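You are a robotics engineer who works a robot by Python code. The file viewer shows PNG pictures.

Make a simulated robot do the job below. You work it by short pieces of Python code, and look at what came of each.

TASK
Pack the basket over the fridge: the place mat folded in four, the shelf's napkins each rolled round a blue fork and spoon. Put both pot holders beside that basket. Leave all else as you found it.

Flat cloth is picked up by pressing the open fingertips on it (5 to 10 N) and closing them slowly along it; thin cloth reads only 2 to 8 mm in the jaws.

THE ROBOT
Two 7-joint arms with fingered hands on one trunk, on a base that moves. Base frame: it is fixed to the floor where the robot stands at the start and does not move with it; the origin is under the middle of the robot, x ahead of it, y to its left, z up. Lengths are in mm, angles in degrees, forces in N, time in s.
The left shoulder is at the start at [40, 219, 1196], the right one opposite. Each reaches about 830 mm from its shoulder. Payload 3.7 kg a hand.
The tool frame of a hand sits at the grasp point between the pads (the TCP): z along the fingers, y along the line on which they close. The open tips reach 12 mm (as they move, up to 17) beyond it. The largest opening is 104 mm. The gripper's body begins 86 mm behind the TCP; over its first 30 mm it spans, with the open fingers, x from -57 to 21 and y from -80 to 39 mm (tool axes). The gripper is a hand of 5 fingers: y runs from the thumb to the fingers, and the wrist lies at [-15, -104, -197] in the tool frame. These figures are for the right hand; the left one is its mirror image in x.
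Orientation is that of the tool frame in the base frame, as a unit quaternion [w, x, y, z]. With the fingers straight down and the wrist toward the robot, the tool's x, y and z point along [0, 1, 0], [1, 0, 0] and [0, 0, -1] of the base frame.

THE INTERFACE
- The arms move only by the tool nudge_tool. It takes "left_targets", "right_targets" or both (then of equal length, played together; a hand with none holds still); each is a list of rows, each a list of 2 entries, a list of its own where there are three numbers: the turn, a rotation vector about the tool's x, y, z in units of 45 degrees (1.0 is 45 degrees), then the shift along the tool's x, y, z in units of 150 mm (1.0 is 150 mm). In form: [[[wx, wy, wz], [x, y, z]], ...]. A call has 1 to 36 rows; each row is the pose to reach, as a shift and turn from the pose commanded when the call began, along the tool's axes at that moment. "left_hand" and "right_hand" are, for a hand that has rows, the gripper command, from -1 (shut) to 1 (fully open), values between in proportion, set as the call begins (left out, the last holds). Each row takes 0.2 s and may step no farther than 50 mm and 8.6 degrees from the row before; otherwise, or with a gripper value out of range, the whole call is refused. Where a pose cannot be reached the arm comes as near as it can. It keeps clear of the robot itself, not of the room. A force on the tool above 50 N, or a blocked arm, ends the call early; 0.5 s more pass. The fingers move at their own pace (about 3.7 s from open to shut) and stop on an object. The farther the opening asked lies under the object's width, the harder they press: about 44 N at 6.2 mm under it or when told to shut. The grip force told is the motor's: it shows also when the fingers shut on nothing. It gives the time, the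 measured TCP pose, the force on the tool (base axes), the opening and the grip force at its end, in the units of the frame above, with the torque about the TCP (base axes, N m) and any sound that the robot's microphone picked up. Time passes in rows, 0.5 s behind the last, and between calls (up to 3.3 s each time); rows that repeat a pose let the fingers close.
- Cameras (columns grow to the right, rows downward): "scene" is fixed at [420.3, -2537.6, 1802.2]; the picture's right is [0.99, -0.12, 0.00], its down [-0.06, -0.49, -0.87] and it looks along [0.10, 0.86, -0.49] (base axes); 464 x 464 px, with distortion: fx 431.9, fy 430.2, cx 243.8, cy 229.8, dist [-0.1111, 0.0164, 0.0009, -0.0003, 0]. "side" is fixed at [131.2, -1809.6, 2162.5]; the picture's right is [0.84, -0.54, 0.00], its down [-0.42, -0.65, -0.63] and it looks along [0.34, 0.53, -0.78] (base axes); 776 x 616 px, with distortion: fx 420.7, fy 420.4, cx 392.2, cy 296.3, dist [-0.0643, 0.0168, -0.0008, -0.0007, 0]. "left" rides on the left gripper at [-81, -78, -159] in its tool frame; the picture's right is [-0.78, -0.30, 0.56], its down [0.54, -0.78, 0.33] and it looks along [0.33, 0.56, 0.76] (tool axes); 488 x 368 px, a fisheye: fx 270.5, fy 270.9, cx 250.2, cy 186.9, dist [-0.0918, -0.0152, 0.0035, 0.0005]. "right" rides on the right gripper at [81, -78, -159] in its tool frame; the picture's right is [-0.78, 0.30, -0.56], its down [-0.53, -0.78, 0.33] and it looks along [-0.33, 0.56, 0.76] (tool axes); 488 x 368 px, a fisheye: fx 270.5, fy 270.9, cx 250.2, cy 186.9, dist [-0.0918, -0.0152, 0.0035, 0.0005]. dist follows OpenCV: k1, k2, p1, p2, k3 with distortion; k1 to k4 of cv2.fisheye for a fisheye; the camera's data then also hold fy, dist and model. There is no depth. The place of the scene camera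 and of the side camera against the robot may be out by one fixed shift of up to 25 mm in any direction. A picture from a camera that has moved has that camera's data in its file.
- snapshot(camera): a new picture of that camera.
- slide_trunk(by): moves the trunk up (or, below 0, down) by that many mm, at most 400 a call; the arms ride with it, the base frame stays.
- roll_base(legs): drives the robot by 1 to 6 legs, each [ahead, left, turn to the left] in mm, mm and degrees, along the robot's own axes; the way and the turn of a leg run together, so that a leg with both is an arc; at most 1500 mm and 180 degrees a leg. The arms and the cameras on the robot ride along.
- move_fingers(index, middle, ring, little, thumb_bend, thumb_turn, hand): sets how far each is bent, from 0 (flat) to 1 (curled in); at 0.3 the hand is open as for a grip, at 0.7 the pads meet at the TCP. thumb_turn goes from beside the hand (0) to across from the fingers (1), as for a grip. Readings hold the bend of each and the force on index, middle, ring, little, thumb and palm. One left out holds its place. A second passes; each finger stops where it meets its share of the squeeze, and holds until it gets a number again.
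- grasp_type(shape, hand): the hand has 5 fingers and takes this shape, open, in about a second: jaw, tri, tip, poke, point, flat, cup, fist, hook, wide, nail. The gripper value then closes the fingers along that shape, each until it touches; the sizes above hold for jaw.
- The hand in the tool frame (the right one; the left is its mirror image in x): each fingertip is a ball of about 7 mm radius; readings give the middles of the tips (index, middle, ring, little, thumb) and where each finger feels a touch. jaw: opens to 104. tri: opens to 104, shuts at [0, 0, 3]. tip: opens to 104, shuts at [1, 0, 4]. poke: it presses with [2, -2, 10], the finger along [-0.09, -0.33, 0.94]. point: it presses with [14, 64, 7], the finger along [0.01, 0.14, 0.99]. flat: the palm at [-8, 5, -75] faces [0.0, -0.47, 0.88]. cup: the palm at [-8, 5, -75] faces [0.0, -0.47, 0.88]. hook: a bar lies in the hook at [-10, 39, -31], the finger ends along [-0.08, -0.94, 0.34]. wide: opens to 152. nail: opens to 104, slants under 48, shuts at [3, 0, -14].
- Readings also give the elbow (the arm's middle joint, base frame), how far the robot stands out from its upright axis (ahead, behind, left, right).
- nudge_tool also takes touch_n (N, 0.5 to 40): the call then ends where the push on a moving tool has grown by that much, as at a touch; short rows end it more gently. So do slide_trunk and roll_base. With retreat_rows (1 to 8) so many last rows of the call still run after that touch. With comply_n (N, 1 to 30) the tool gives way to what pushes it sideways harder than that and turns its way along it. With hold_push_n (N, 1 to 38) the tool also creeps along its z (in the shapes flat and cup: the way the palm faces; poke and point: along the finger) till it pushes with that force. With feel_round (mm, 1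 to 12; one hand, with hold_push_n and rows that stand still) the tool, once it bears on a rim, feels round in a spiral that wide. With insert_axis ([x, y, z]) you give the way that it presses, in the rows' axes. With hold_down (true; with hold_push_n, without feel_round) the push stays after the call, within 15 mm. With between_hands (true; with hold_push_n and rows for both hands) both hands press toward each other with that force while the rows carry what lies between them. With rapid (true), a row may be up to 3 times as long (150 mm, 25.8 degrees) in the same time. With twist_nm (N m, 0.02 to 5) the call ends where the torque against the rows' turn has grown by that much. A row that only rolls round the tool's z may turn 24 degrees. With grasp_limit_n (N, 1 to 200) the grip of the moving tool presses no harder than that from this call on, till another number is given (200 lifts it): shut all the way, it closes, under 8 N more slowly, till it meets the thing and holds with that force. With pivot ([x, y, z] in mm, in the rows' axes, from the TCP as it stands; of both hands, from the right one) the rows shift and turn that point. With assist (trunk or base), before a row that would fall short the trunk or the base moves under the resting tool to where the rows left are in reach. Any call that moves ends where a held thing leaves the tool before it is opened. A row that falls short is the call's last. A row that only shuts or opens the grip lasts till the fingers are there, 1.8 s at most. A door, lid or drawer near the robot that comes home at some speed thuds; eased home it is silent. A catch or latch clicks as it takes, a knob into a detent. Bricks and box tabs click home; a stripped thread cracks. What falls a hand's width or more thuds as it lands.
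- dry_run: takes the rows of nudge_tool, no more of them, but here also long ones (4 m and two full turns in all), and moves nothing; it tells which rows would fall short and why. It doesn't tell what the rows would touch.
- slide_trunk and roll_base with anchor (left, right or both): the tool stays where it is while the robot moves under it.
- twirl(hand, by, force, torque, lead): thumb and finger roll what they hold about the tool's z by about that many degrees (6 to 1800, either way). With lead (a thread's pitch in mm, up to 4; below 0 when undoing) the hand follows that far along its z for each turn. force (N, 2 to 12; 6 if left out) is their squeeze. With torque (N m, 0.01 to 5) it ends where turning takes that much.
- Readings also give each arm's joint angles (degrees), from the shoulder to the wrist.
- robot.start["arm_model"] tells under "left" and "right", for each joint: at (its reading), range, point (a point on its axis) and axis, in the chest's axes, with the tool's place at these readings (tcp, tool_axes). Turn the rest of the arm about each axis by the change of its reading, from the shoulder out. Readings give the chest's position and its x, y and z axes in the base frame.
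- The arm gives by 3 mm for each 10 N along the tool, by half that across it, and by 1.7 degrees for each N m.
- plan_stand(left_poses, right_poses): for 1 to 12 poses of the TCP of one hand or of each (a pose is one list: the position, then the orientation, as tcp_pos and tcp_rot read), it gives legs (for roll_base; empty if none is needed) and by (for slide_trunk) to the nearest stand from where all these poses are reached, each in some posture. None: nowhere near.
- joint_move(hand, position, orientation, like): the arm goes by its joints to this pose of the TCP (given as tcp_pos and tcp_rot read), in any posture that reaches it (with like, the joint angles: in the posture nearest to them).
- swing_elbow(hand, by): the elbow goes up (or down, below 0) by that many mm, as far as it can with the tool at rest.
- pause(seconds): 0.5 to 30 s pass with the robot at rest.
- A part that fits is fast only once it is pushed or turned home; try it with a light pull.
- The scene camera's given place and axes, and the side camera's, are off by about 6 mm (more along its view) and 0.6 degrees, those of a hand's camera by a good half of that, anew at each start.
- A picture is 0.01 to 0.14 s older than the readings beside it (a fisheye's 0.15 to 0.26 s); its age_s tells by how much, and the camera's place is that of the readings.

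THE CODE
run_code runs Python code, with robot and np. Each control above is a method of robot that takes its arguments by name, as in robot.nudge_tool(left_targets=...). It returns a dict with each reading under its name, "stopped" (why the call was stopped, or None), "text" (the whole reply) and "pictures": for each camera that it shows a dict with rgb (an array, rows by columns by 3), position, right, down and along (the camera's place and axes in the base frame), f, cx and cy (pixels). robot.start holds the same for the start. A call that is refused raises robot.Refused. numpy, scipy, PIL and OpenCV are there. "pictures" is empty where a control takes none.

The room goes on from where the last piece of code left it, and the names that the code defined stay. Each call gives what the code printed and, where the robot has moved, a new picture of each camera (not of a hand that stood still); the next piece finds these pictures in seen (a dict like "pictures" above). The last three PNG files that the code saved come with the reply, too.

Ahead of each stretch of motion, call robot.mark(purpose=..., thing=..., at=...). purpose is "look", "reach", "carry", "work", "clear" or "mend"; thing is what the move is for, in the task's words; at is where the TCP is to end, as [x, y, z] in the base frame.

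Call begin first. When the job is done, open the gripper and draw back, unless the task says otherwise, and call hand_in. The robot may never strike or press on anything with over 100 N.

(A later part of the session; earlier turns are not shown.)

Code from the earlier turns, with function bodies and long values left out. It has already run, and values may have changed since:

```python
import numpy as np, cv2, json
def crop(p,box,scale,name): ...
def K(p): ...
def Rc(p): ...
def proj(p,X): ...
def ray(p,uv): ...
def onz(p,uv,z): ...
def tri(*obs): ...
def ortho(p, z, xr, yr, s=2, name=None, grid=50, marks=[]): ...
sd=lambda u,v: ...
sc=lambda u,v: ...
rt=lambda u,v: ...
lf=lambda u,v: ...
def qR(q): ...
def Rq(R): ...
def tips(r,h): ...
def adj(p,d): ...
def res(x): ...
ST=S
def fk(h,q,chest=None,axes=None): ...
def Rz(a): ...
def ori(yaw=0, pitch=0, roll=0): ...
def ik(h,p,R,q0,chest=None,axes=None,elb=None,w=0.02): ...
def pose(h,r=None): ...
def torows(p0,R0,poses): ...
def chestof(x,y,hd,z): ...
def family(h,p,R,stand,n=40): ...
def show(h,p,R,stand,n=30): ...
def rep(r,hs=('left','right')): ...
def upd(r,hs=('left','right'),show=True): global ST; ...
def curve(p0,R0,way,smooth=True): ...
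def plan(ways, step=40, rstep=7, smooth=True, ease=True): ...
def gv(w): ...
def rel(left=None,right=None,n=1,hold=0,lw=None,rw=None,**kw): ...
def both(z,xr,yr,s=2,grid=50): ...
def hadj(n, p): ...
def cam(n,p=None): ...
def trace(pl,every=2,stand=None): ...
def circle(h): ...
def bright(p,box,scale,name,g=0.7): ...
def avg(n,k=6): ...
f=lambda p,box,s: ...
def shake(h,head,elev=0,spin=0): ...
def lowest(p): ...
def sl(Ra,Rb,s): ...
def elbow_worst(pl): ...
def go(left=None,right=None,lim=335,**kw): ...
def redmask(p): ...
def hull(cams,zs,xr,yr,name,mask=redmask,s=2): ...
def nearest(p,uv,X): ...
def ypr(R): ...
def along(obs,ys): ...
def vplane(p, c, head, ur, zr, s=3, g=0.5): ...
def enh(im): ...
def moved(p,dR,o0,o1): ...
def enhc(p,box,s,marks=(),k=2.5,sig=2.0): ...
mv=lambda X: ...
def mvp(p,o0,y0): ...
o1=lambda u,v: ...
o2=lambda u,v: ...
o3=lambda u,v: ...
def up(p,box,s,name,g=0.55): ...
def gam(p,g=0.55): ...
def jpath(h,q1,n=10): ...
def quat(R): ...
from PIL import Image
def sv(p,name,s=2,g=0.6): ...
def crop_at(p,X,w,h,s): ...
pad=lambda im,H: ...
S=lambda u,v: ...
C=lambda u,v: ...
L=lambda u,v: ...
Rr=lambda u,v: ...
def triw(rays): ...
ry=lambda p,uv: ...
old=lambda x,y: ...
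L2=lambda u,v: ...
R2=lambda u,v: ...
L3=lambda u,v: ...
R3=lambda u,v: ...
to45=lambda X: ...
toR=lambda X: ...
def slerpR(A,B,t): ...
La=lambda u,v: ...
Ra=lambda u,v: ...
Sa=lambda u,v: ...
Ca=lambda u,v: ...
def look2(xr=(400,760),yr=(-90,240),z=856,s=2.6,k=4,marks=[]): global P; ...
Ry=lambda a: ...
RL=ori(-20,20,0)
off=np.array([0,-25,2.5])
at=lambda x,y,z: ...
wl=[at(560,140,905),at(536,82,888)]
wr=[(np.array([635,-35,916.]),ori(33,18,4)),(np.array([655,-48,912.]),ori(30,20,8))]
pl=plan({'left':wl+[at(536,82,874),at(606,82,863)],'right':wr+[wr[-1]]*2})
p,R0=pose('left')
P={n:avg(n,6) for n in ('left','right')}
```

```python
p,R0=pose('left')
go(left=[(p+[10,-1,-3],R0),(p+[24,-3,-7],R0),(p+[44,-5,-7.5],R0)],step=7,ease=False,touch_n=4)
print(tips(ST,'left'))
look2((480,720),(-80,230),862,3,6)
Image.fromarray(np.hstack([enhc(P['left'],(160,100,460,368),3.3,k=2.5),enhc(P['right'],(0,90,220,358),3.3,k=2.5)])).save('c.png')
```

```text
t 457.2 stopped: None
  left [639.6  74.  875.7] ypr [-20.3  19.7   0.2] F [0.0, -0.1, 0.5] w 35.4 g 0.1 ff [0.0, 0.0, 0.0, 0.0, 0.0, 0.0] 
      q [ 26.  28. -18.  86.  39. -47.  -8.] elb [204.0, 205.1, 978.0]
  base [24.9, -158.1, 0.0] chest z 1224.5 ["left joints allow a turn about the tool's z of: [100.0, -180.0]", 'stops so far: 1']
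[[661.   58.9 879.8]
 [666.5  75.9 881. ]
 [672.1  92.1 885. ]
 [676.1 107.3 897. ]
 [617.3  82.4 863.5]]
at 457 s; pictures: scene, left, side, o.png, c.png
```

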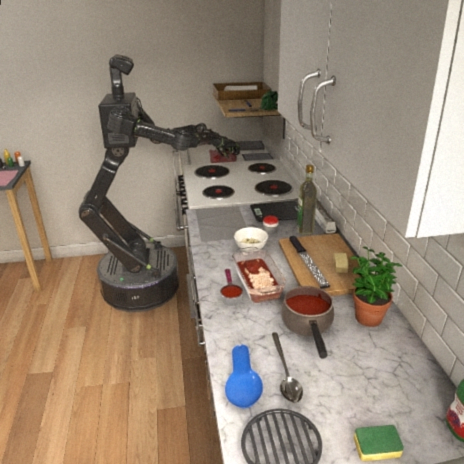

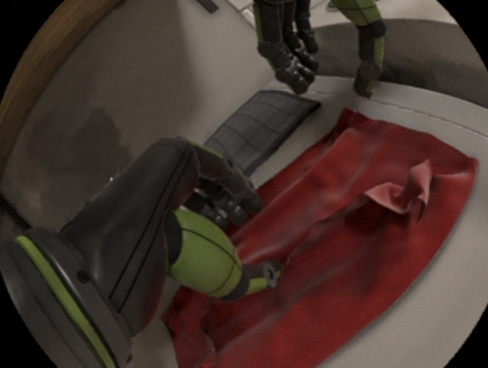

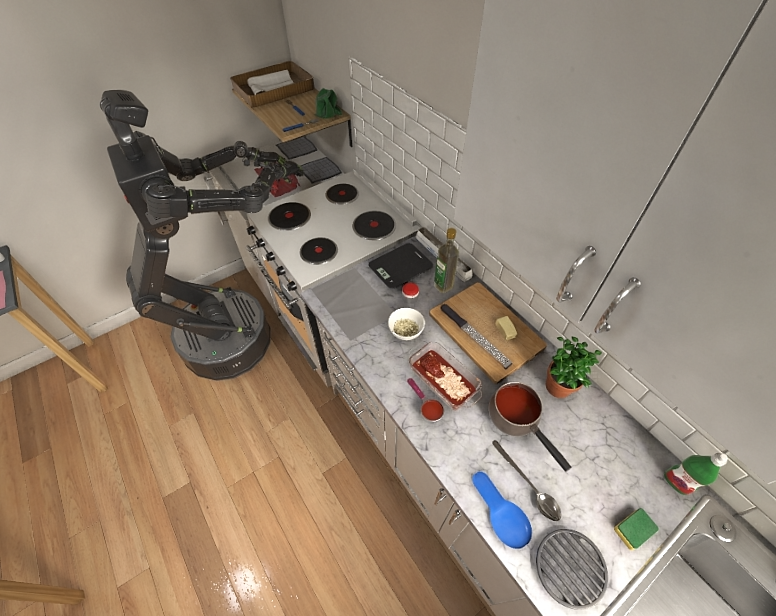

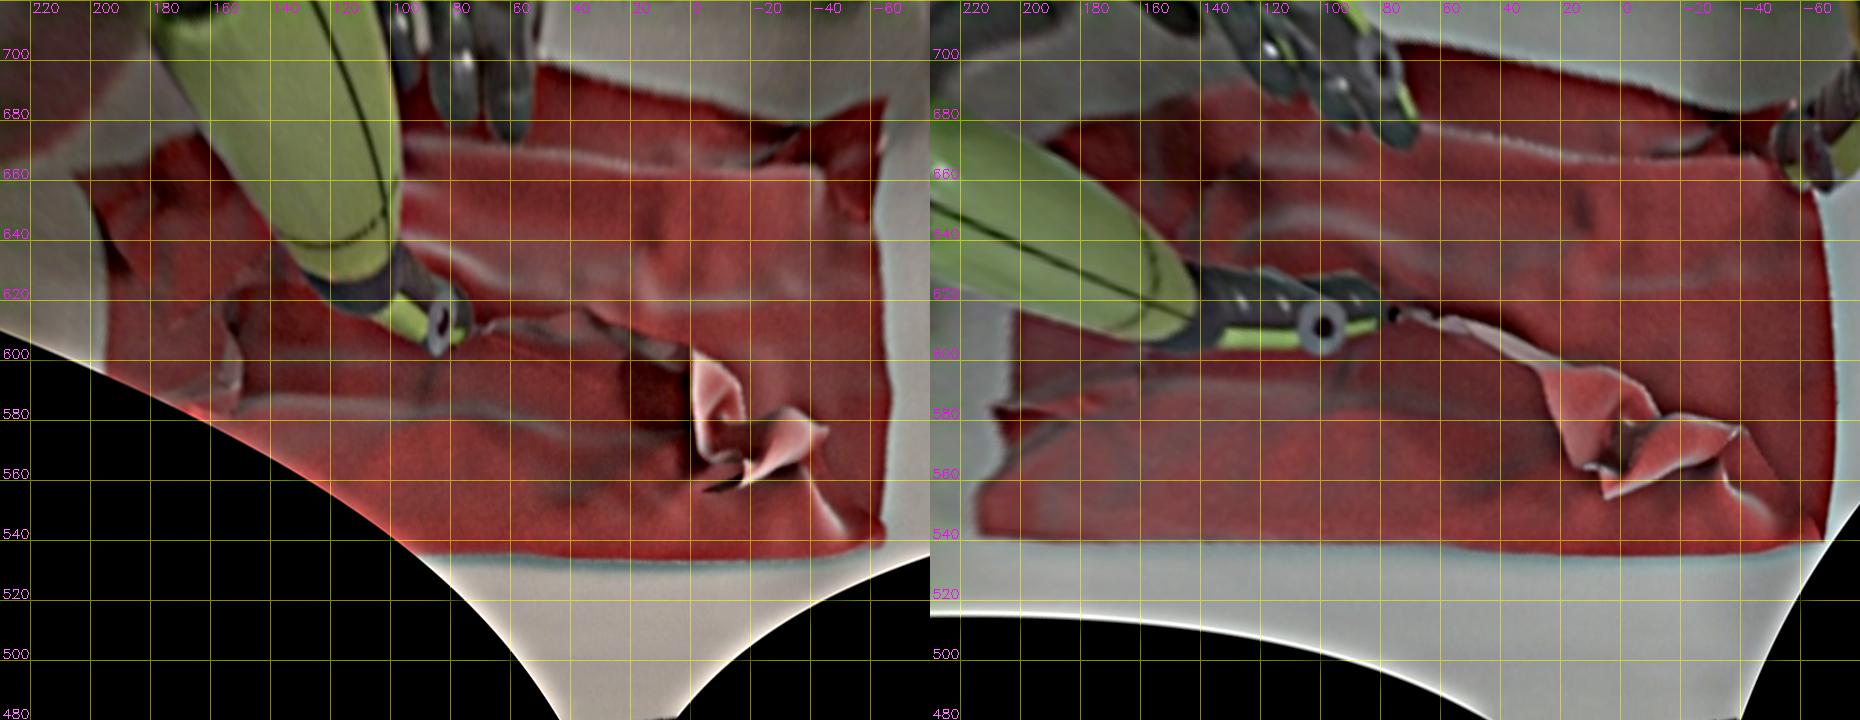

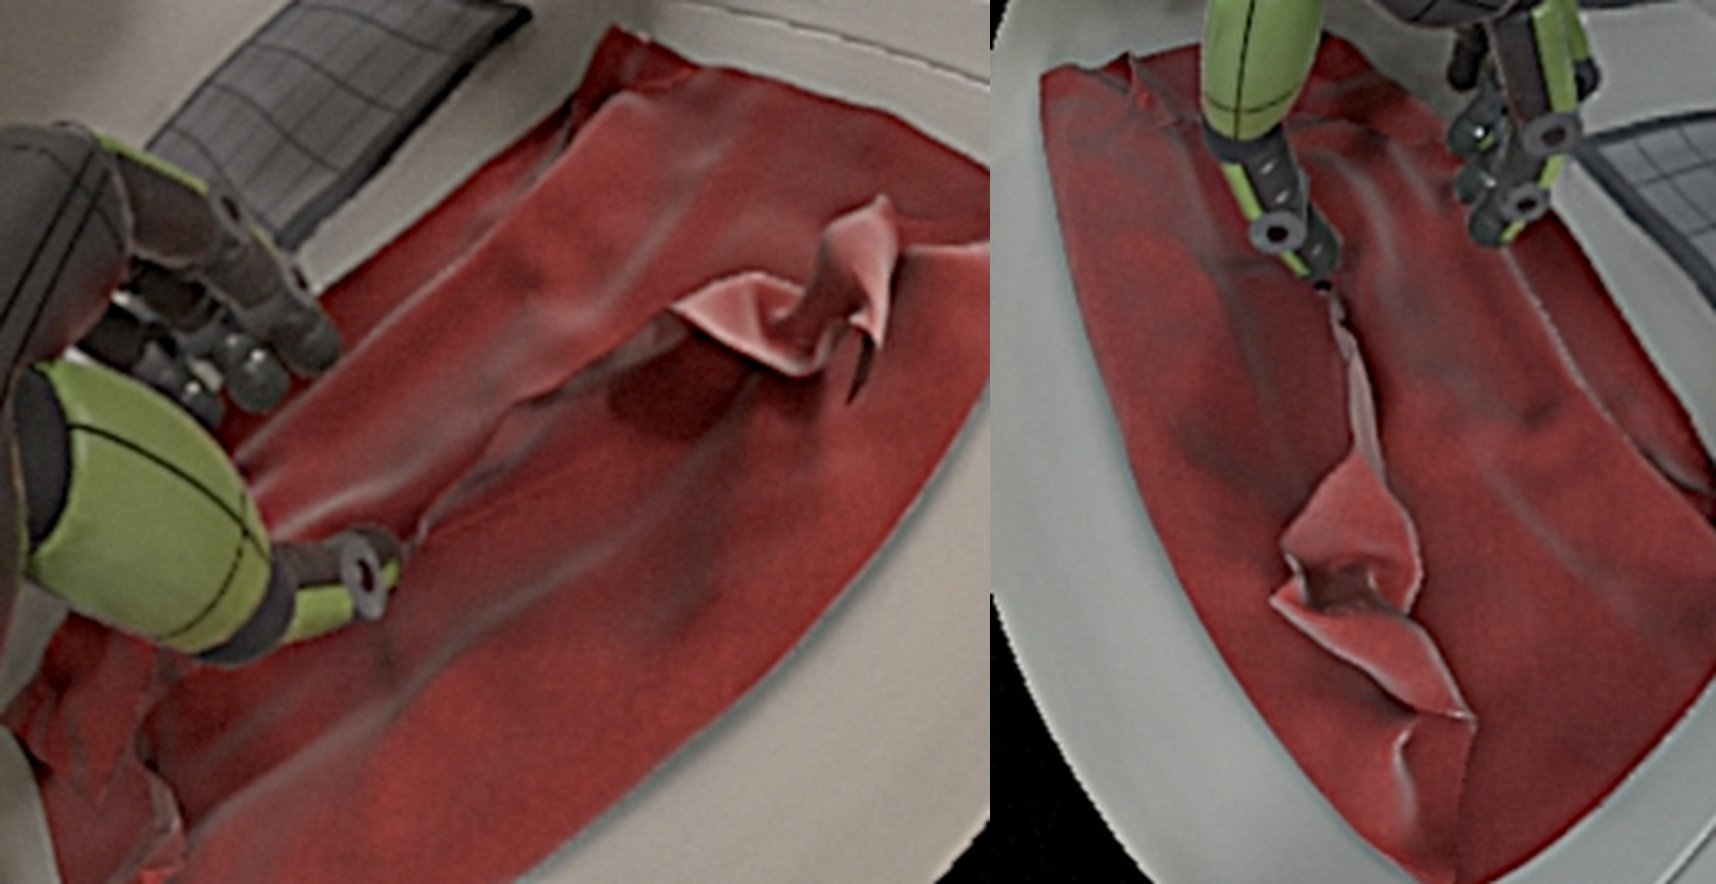

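```python
p,R0=pose('left')
robot.mark(purpose='reach',thing='red napkin',at=[685,122,862])
RL=ori(-36,7,0); RR=ori(36,7,0)
wl=[(p+[3,3,18],R0),(np.array([643,126,900.]),RL)]
wr=[(np.array([650,-42,910.]),ori(32,16,5)),(np.array([638,-22,900.]),RR)]
pl=plan({'left':wl,'right':wr})
print([int(np.linalg.norm(a+A@[-81,-78,-159]-b-B@[81,-78,-159])) for (a,A),(b,B) in zip(pl['left'],pl['right'])], elbow_worst(pl))
go(left=wl,right=wr,lw=30,rw=30,step=30,hold=1)
P0={n:avg(n,8) for n in ('left','right')}
upd(robot.roll_base(legs=[[40,0,0]]),('left','right'))
look2((560,760),(-80,230),862,3,8)
Image.fromarray(np.hstack([enhc(P['left'],(180,30,440,368),3,k=2.5),enhc(P['right'],(60,30,320,368),3,k=2.5)])).save('c.png')
a=ortho(gam(P0['left'],0.7),862,(560,760),(-80,230),3,grid=20); b=ortho(gam(P0['right'],0.7),862,(560,760),(-80,230),3,grid=20)
Image.fromarray(np.hstack([enh(a),enh(b)])).save('o0.png')
print(P['left']['position'],P['right']['position'],P0['left']['position'],P0['right']['position'])
```

```text
[101, 97, 105, 120, 130] 227.71745718255013
t 458.8 stopped: None
  left [642.5 125.9 899.1] ypr [-36.1   7.2  -0.2] F [-0.2, -0.4, 0.2] w 29.5 g 0.1 ff [0.0, 0.0, 0.0, 0.0, 0.0, 0.0] 
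      q [ 42.  34. -23.  70.  63. -64. -32.] elb [256.1, 233.8, 1036.9]
  right [637.7 -21.9 900. ] ypr [35.9  6.9  0.1] F [0.2, -0.4, 0.0] w 28.8 g 0.0 ff [0.0, 0.1, 0.1, 0.0, 0.0, 0.1] 
      q [  78.   -2. -100.   54.   60.  -37.   37.] elb [372.0, -341.0, 1158.0]
  base [24.9, -158.1, 0.0] chest z 1224.5 ["left joints allow a turn about the tool's z of: [50.0, -150.0]", "right joints allow a turn about the tool's z of: [60.0, -10.0]", 'stops so far: 1']
t 460.3 stopped: None
  left [684.6 125.5 898.2] ypr [-36.    7.1  -0.2] F [-0.5, -0.1, -0.2] w 29.5 g 0.0 ff [0.0, 0.1, 0.0, 0.0, 0.0, 0.0] 
      q [ 42.  34. -23.  70.  63. -64. -32.] elb [295.9, 232.9, 1037.0]
  right [679.5 -21.5 899. ] ypr [35.9  6.9  0.2] F [0.1, -0.5, 0.4] w 28.8 g 0.1 ff [0.0, 0.1, 0.1, 0.1, 0.0, 0.0] 
      q [  78.   -3. -100.   54.   60.  -37.   38.] elb [412.9, -339.9, 1158.0]
  base [64.1, -155.8, 0.1] chest z 1224.5 ['stops so far: 1']
[ 558.2  117.9 1046.1] [ 553.6  -13.  1047.1] [ 516.2  118.3 1047. ] [ 511.7  -13.3 1047.9]
at 460 s; pictures: scene, right, left, side, o.png, c.png, o0.png
```

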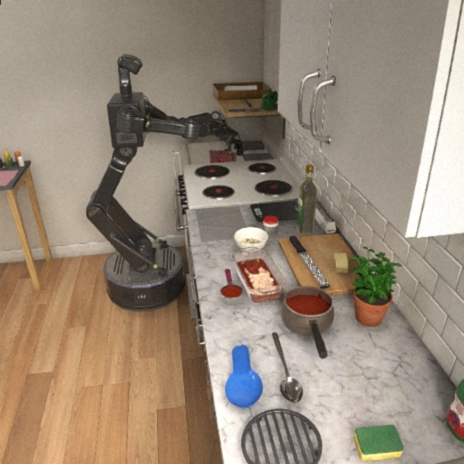

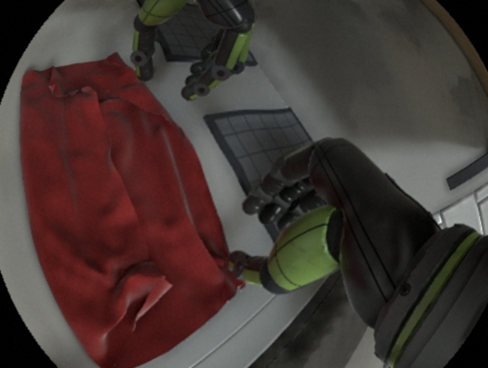

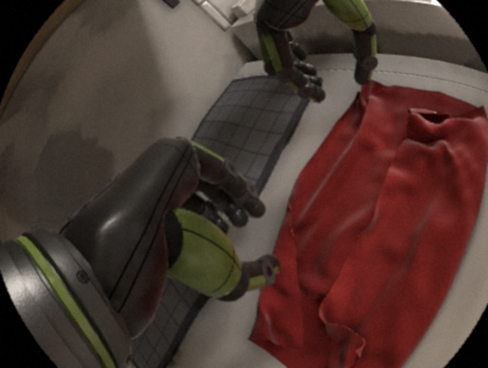

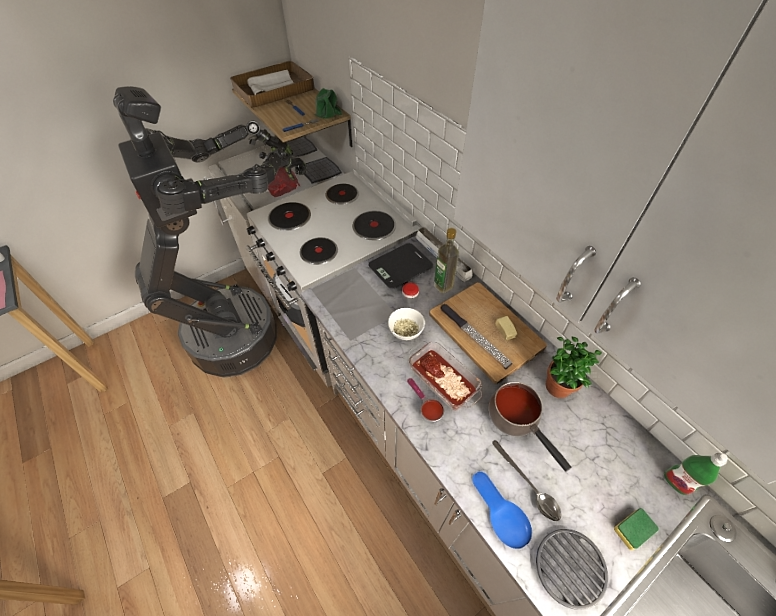

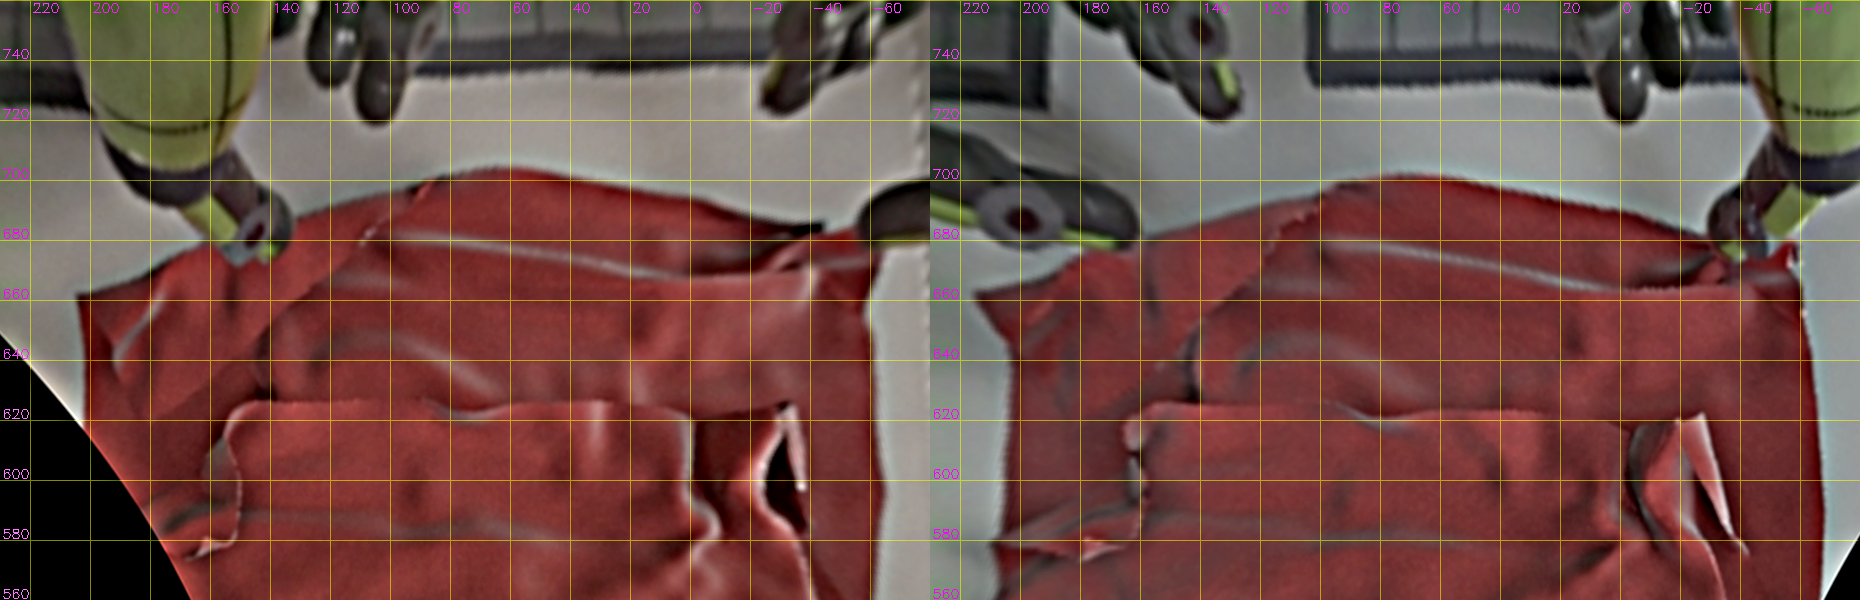

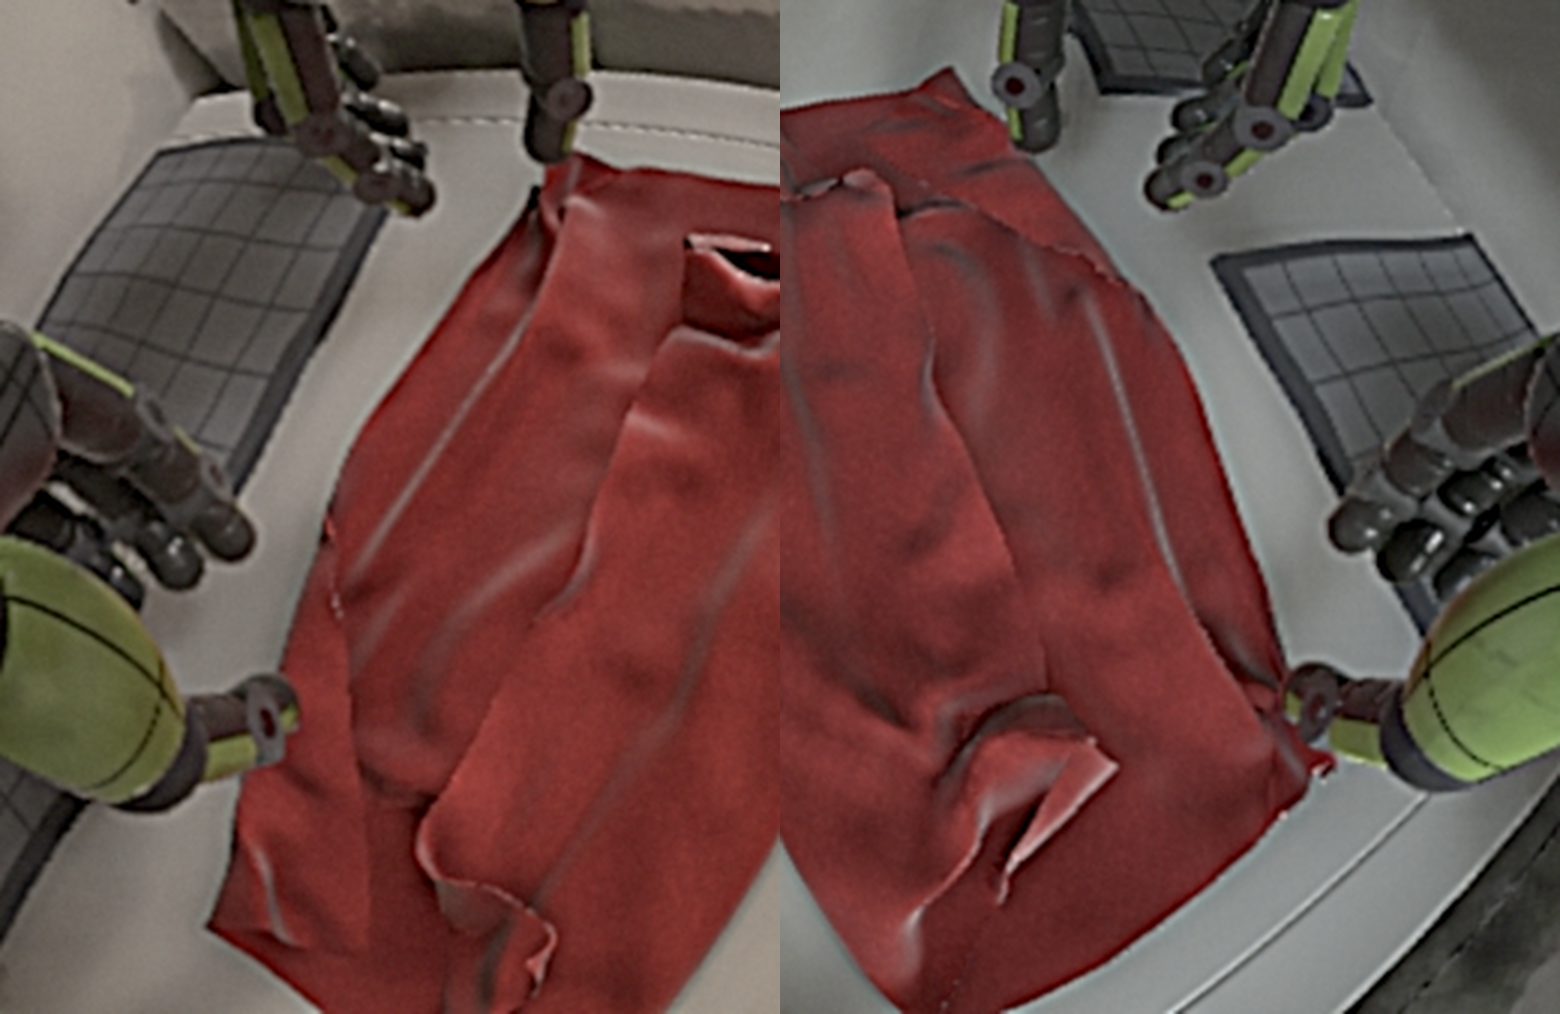

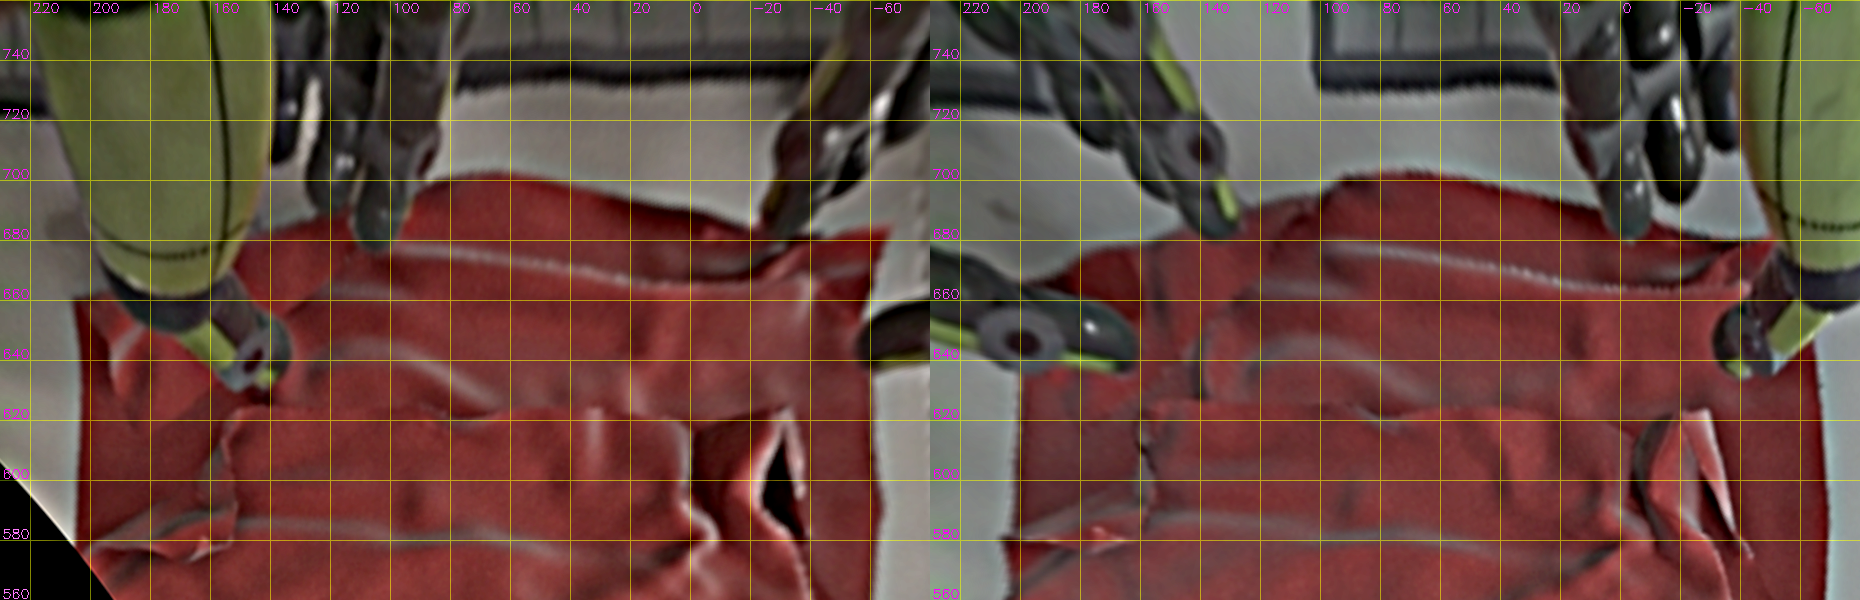

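```python
RL=ori(-36,3,0); RR=ori(36,3,0)
wl=[(np.array([688,121,873.]),RL)]; wr=[(np.array([686,-13,873.]),RR)]
pl=plan({'left':wl,'right':wr})
print([int(np.linalg.norm(a+A@[-81,-78,-159]-b-B@[81,-78,-159])) for (a,A),(b,B) in zip(pl['left'],pl['right'])], elbow_worst(pl))
go(left=wl,right=wr,step=15)
rel(left=(0,0,-14),right=(0,0,-14),n=2,touch_n=2.5)
T=np.r_[tips(ST,'left'),tips(ST,'right')]; print(T)
P={n:avg(n,6) for n in ('left','right')}
Image.fromarray(np.hstack([enhc(P['left'],(180,10,400,320),3.4,k=2.5),enhc(P['right'],(100,10,320,320),3.4,k=2.5)])).save('c.png')
```

```text
[104] 217.3935247527809
t 461.1 stopped: None
  left [686.5 120.9 874.1] ypr [-36.1   3.3   0.1] F [-0.4, -0.1, 0.6] w 29.5 g 0.0 ff [0.0, 0.1, 0.1, 0.0, 0.0, 0.0] 
      q [ 43.  31. -26.  65.  60. -64. -32.] elb [306.0, 221.2, 1037.1]
  right [685.5 -12.3 873.1] ypr [36.1  3.  -0.1] F [0.2, -0.3, -0.1] w 28.8 g 0.1 ff [0.1, 0.0, 0.0, 0.0, 0.0, 0.0] 
      q [ 74. -10. -94.  38.  67. -38.  22.] elb [400.1, -299.1, 1138.1]
  base [64.1, -155.8, 0.1] chest z 1224.5 ["left joints allow a turn about the tool's z of: [40.0, -140.0]", "right joints allow a turn about the tool's z of: [40.0, 0.0]", 'stops so far: 1']
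t 462.4 stopped: stopped in row 2 (left hand): the force on the tool changed by as much as was asked; the commanded pose now lies on the row's line, as far along as the tool got
  left [687.  120.8 863.8] ypr [-36.1   3.3   0.1] F [-0.4, -0.3, 0.8] w 29.7 g 0.0 ff [0.0, 0.0, 0.0, 0.0, 0.0, 0.0] 
      q [ 43.  31. -26.  64.  60. -63. -34.] elb [306.9, 218.1, 1035.1]
  right [685.5 -12.8 863.3] ypr [36.   3.  -0.1] F [-0.1, -0.4, 0.6] w 29.0 g 0.1 ff [0.1, 0.0, 0.0, 0.0, 0.1, 0.0] 
      q [ 73. -11. -94.  36.  66. -37.  21.] elb [397.1, -294.0, 1132.0]
  base [64.0, -155.8, 0.1] chest z 1224.4 ["left joints allow a turn about the tool's z of: [40.0, -140.0]", "right joints allow a turn about the tool's z of: [40.0, 0.0]", 'stops so far: 1', "stopped in row 2 (left hand): the force on the tool changed by as much as was asked; the commanded pose now lies on the row's line, as far along as the tool got"]
[[702.1 102.5 860.9]
 [711.  116.8 860.9]
 [721.3 130.6 865.4]
 [731.3 141.8 877.3]
 [668.6 134.2 859.5]
 [700.1   5.  860.2]
 [709.6  -8.7 860.4]
 [720.1 -20.9 864.5]
 [730.4 -33.3 876.2]
 [667.3 -26.4 859.3]]
at 462 s; pictures: scene, right, left, side, c.png
```

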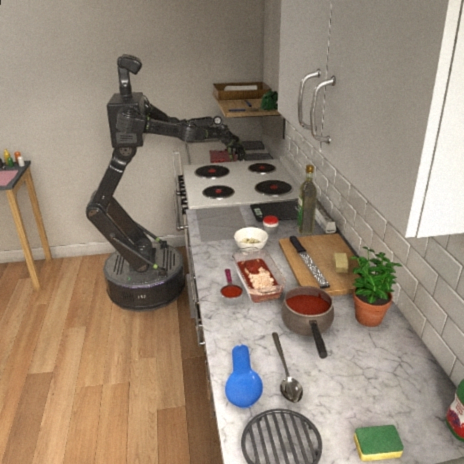

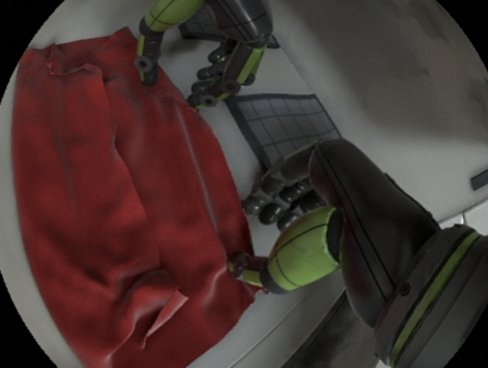

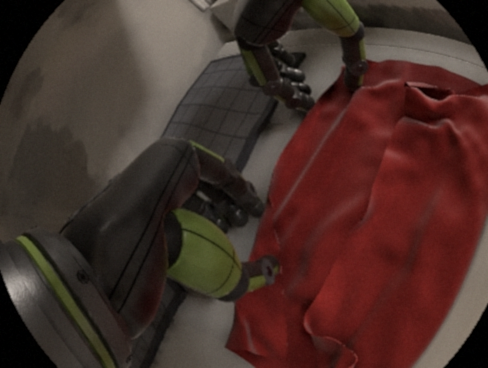

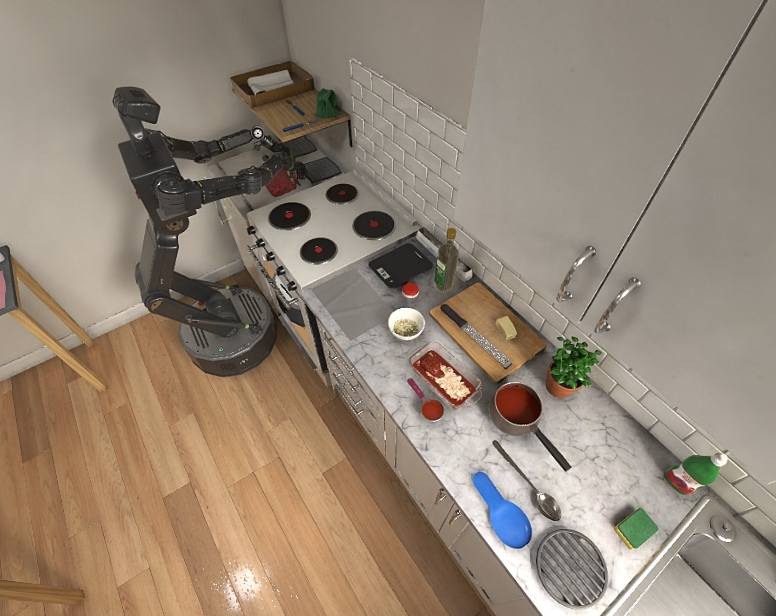

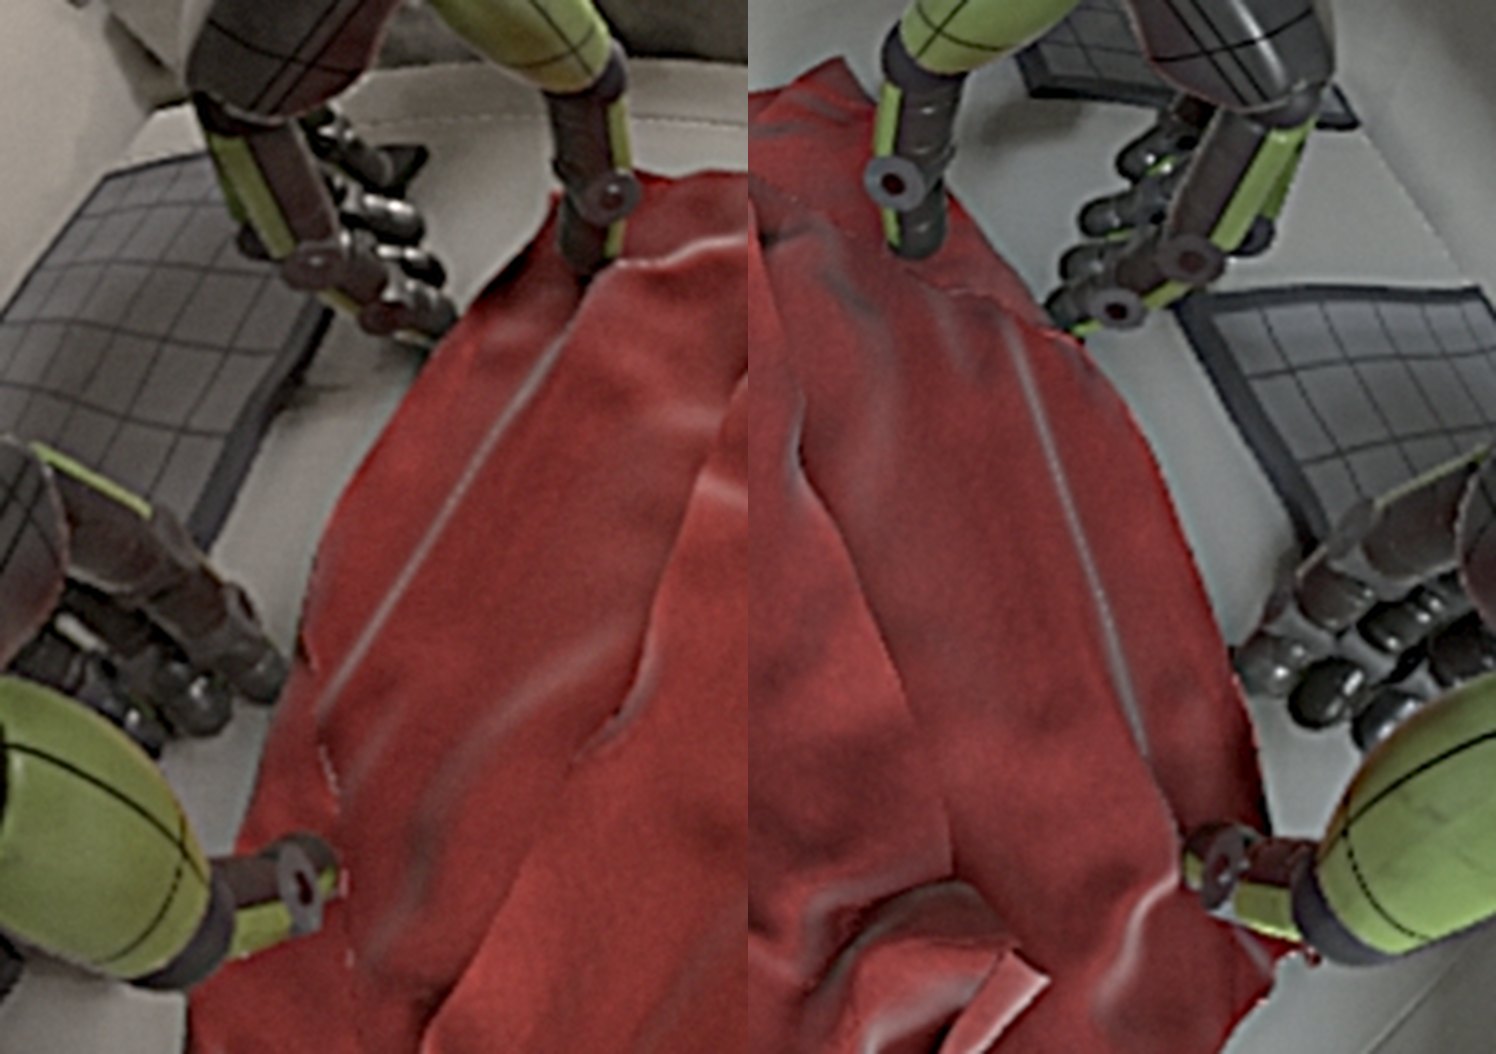

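```python
robot.mark(purpose='work',thing='red napkin',at=[687,121,862])
rel(left=(0,0,0),right=(0,0,0),hold=7,hold_push_n=3,lw=0,rw=0)
T=np.r_[tips(ST,'left'),tips(ST,'right')]; print(T)
P={n:avg(n,6) for n in ('left','right')}
Image.fromarray(np.hstack([enhc(P['left'],(180,10,400,320),3.4,k=2.5),enhc(P['right'],(100,10,320,320),3.4,k=2.5)])).save('c.png')
```

```text
t 469.0 stopped: None
  left [686.5 120.8 861.6] ypr [-36.    3.   -0.2] F [-0.3, -0.4, 2.0] w 0.0 g 43.7 ff [0.2, 0.1, 0.0, 0.1, 0.0, 0.0] 
      q [ 43.  30. -26.  63.  61. -63. -34.] elb [308.0, 216.9, 1035.0]
  right [685.4 -12.6 861.8] ypr [36.   3.1 -0.1] F [-0.4, 0.1, 2.1] w 0.0 g 43.4 ff [0.1, 0.0, 0.1, 0.0, 0.1, 0.0] 
      q [ 72. -11. -94.  35.  66. -37.  20.] elb [395.9, -293.2, 1131.1]
  base [64.0, -155.8, 0.1] chest z 1224.5 ["left joints allow a turn about the tool's z of: [40.0, -140.0]", "right joints allow a turn about the tool's z of: [40.0, 0.0]", 'stops so far: 1']
[[686.6 110.6 856.6]
 [693.2 129.  859.8]
 [702.8 143.2 860.7]
 [712.6 154.3 873.2]
 [687.4 121.5 861.2]
 [684.1  -4.8 857.9]
 [688.9 -22.8 857.9]
 [701.8 -34.6 862.5]
 [711.8 -46.4 874. ]
 [691.8  -8.8 864.8]]
at 469 s; pictures: scene, right, left, side, c.png
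```

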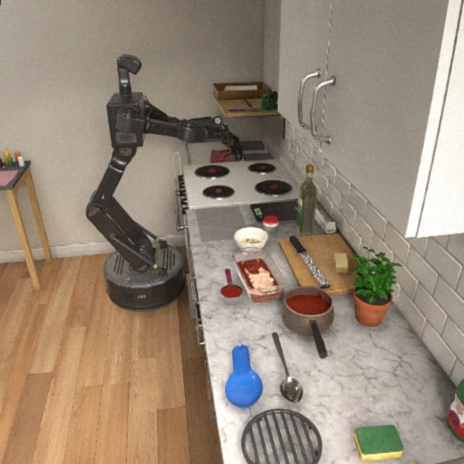

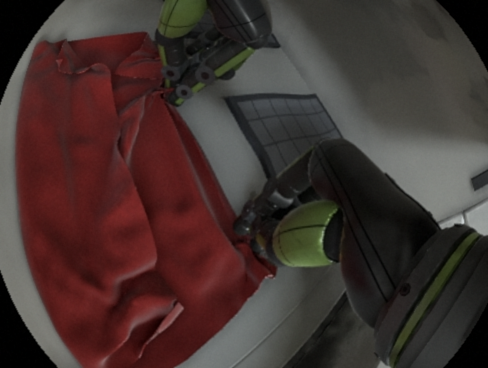

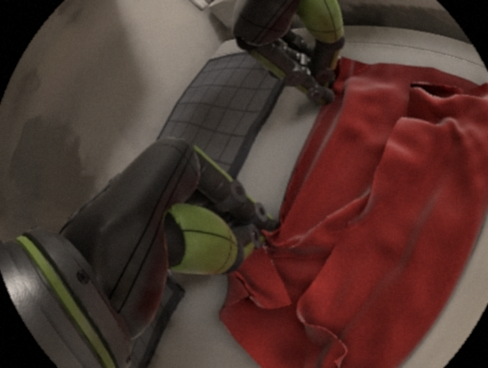

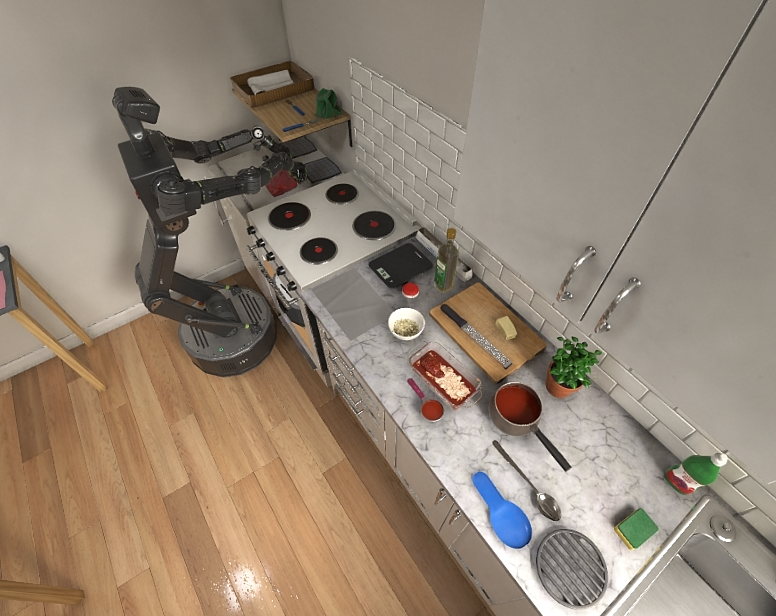

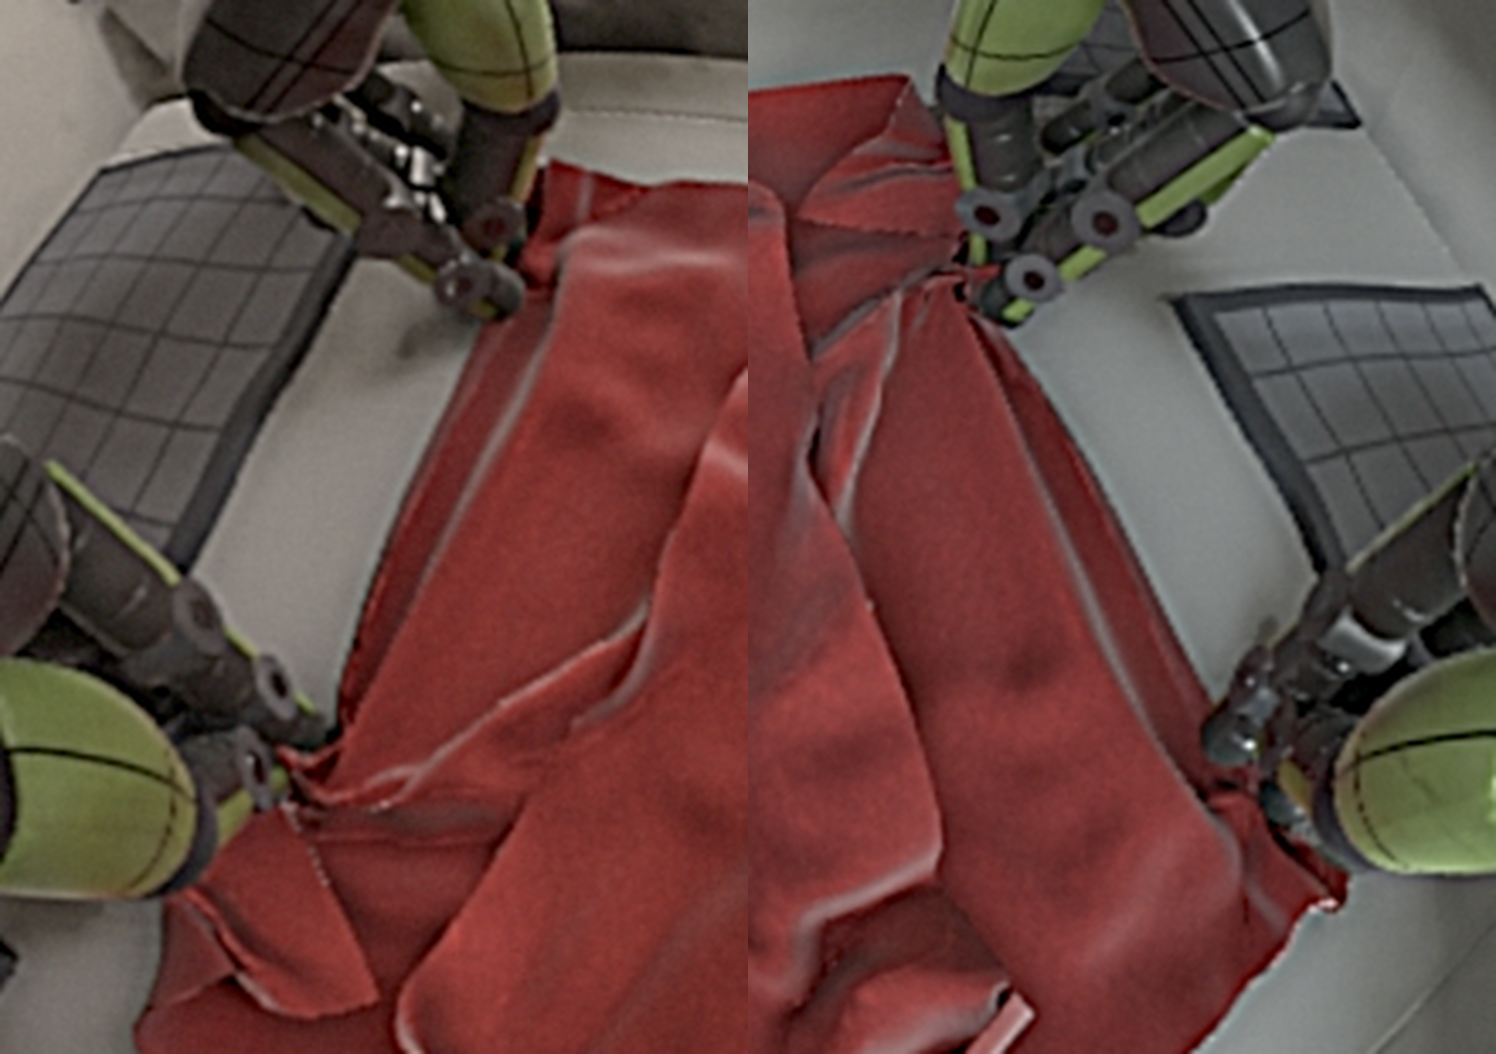

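```python
rel(left=(-2,0,15),right=(-2,0,15),n=3,hold=1)
T=np.r_[tips(ST,'left'),tips(ST,'right')]; print(T)
P={n:avg(n,6) for n in ('left','right')}
Image.fromarray(np.hstack([enhc(P['left'],(180,10,400,320),3.4,k=2.5),enhc(P['right'],(100,10,320,320),3.4,k=2.5)])).save('c.png')
```

```text
t 472.7 stopped: None
  left [684.5 120.8 875.9] ypr [-36.    2.9  -0.2] F [-0.3, -0.4, -0.2] w 0.0 g 44.1 ff [0.1, 0.1, 0.0, 0.0, 0.1, 0.0] 
      q [ 44.  31. -26.  66.  60. -64. -32.] elb [307.0, 222.0, 1038.2]
  right [683.9 -12.7 876.1] ypr [36.   3.  -0.1] F [0.1, 0.0, -0.3] w 0.0 g 17.4 ff [0.1, 0.0, 0.1, 0.0, 0.0, 0.0] 
      q [ 74.  -9. -94.  40.  65. -39.  24.] elb [400.9, -303.0, 1138.0]
  base [64.0, -155.8, 0.1] chest z 1224.5 ["left joints allow a turn about the tool's z of: [40.0, -140.0]", "right joints allow a turn about the tool's z of: [40.0, -10.0]", 'stops so far: 1']
[[684.6 110.6 870.9]
 [692.3 129.1 873.9]
 [700.8 143.2 875. ]
 [710.6 154.3 887.6]
 [685.4 121.5 875.5]
 [685.9  -1.  871.1]
 [690.8 -21.4 873.4]
 [702.4 -32.1 877. ]
 [712.5 -45.4 889.2]
 [687.2 -10.3 876.9]]
at 473 s; pictures: scene, right, left, side, c.png
```

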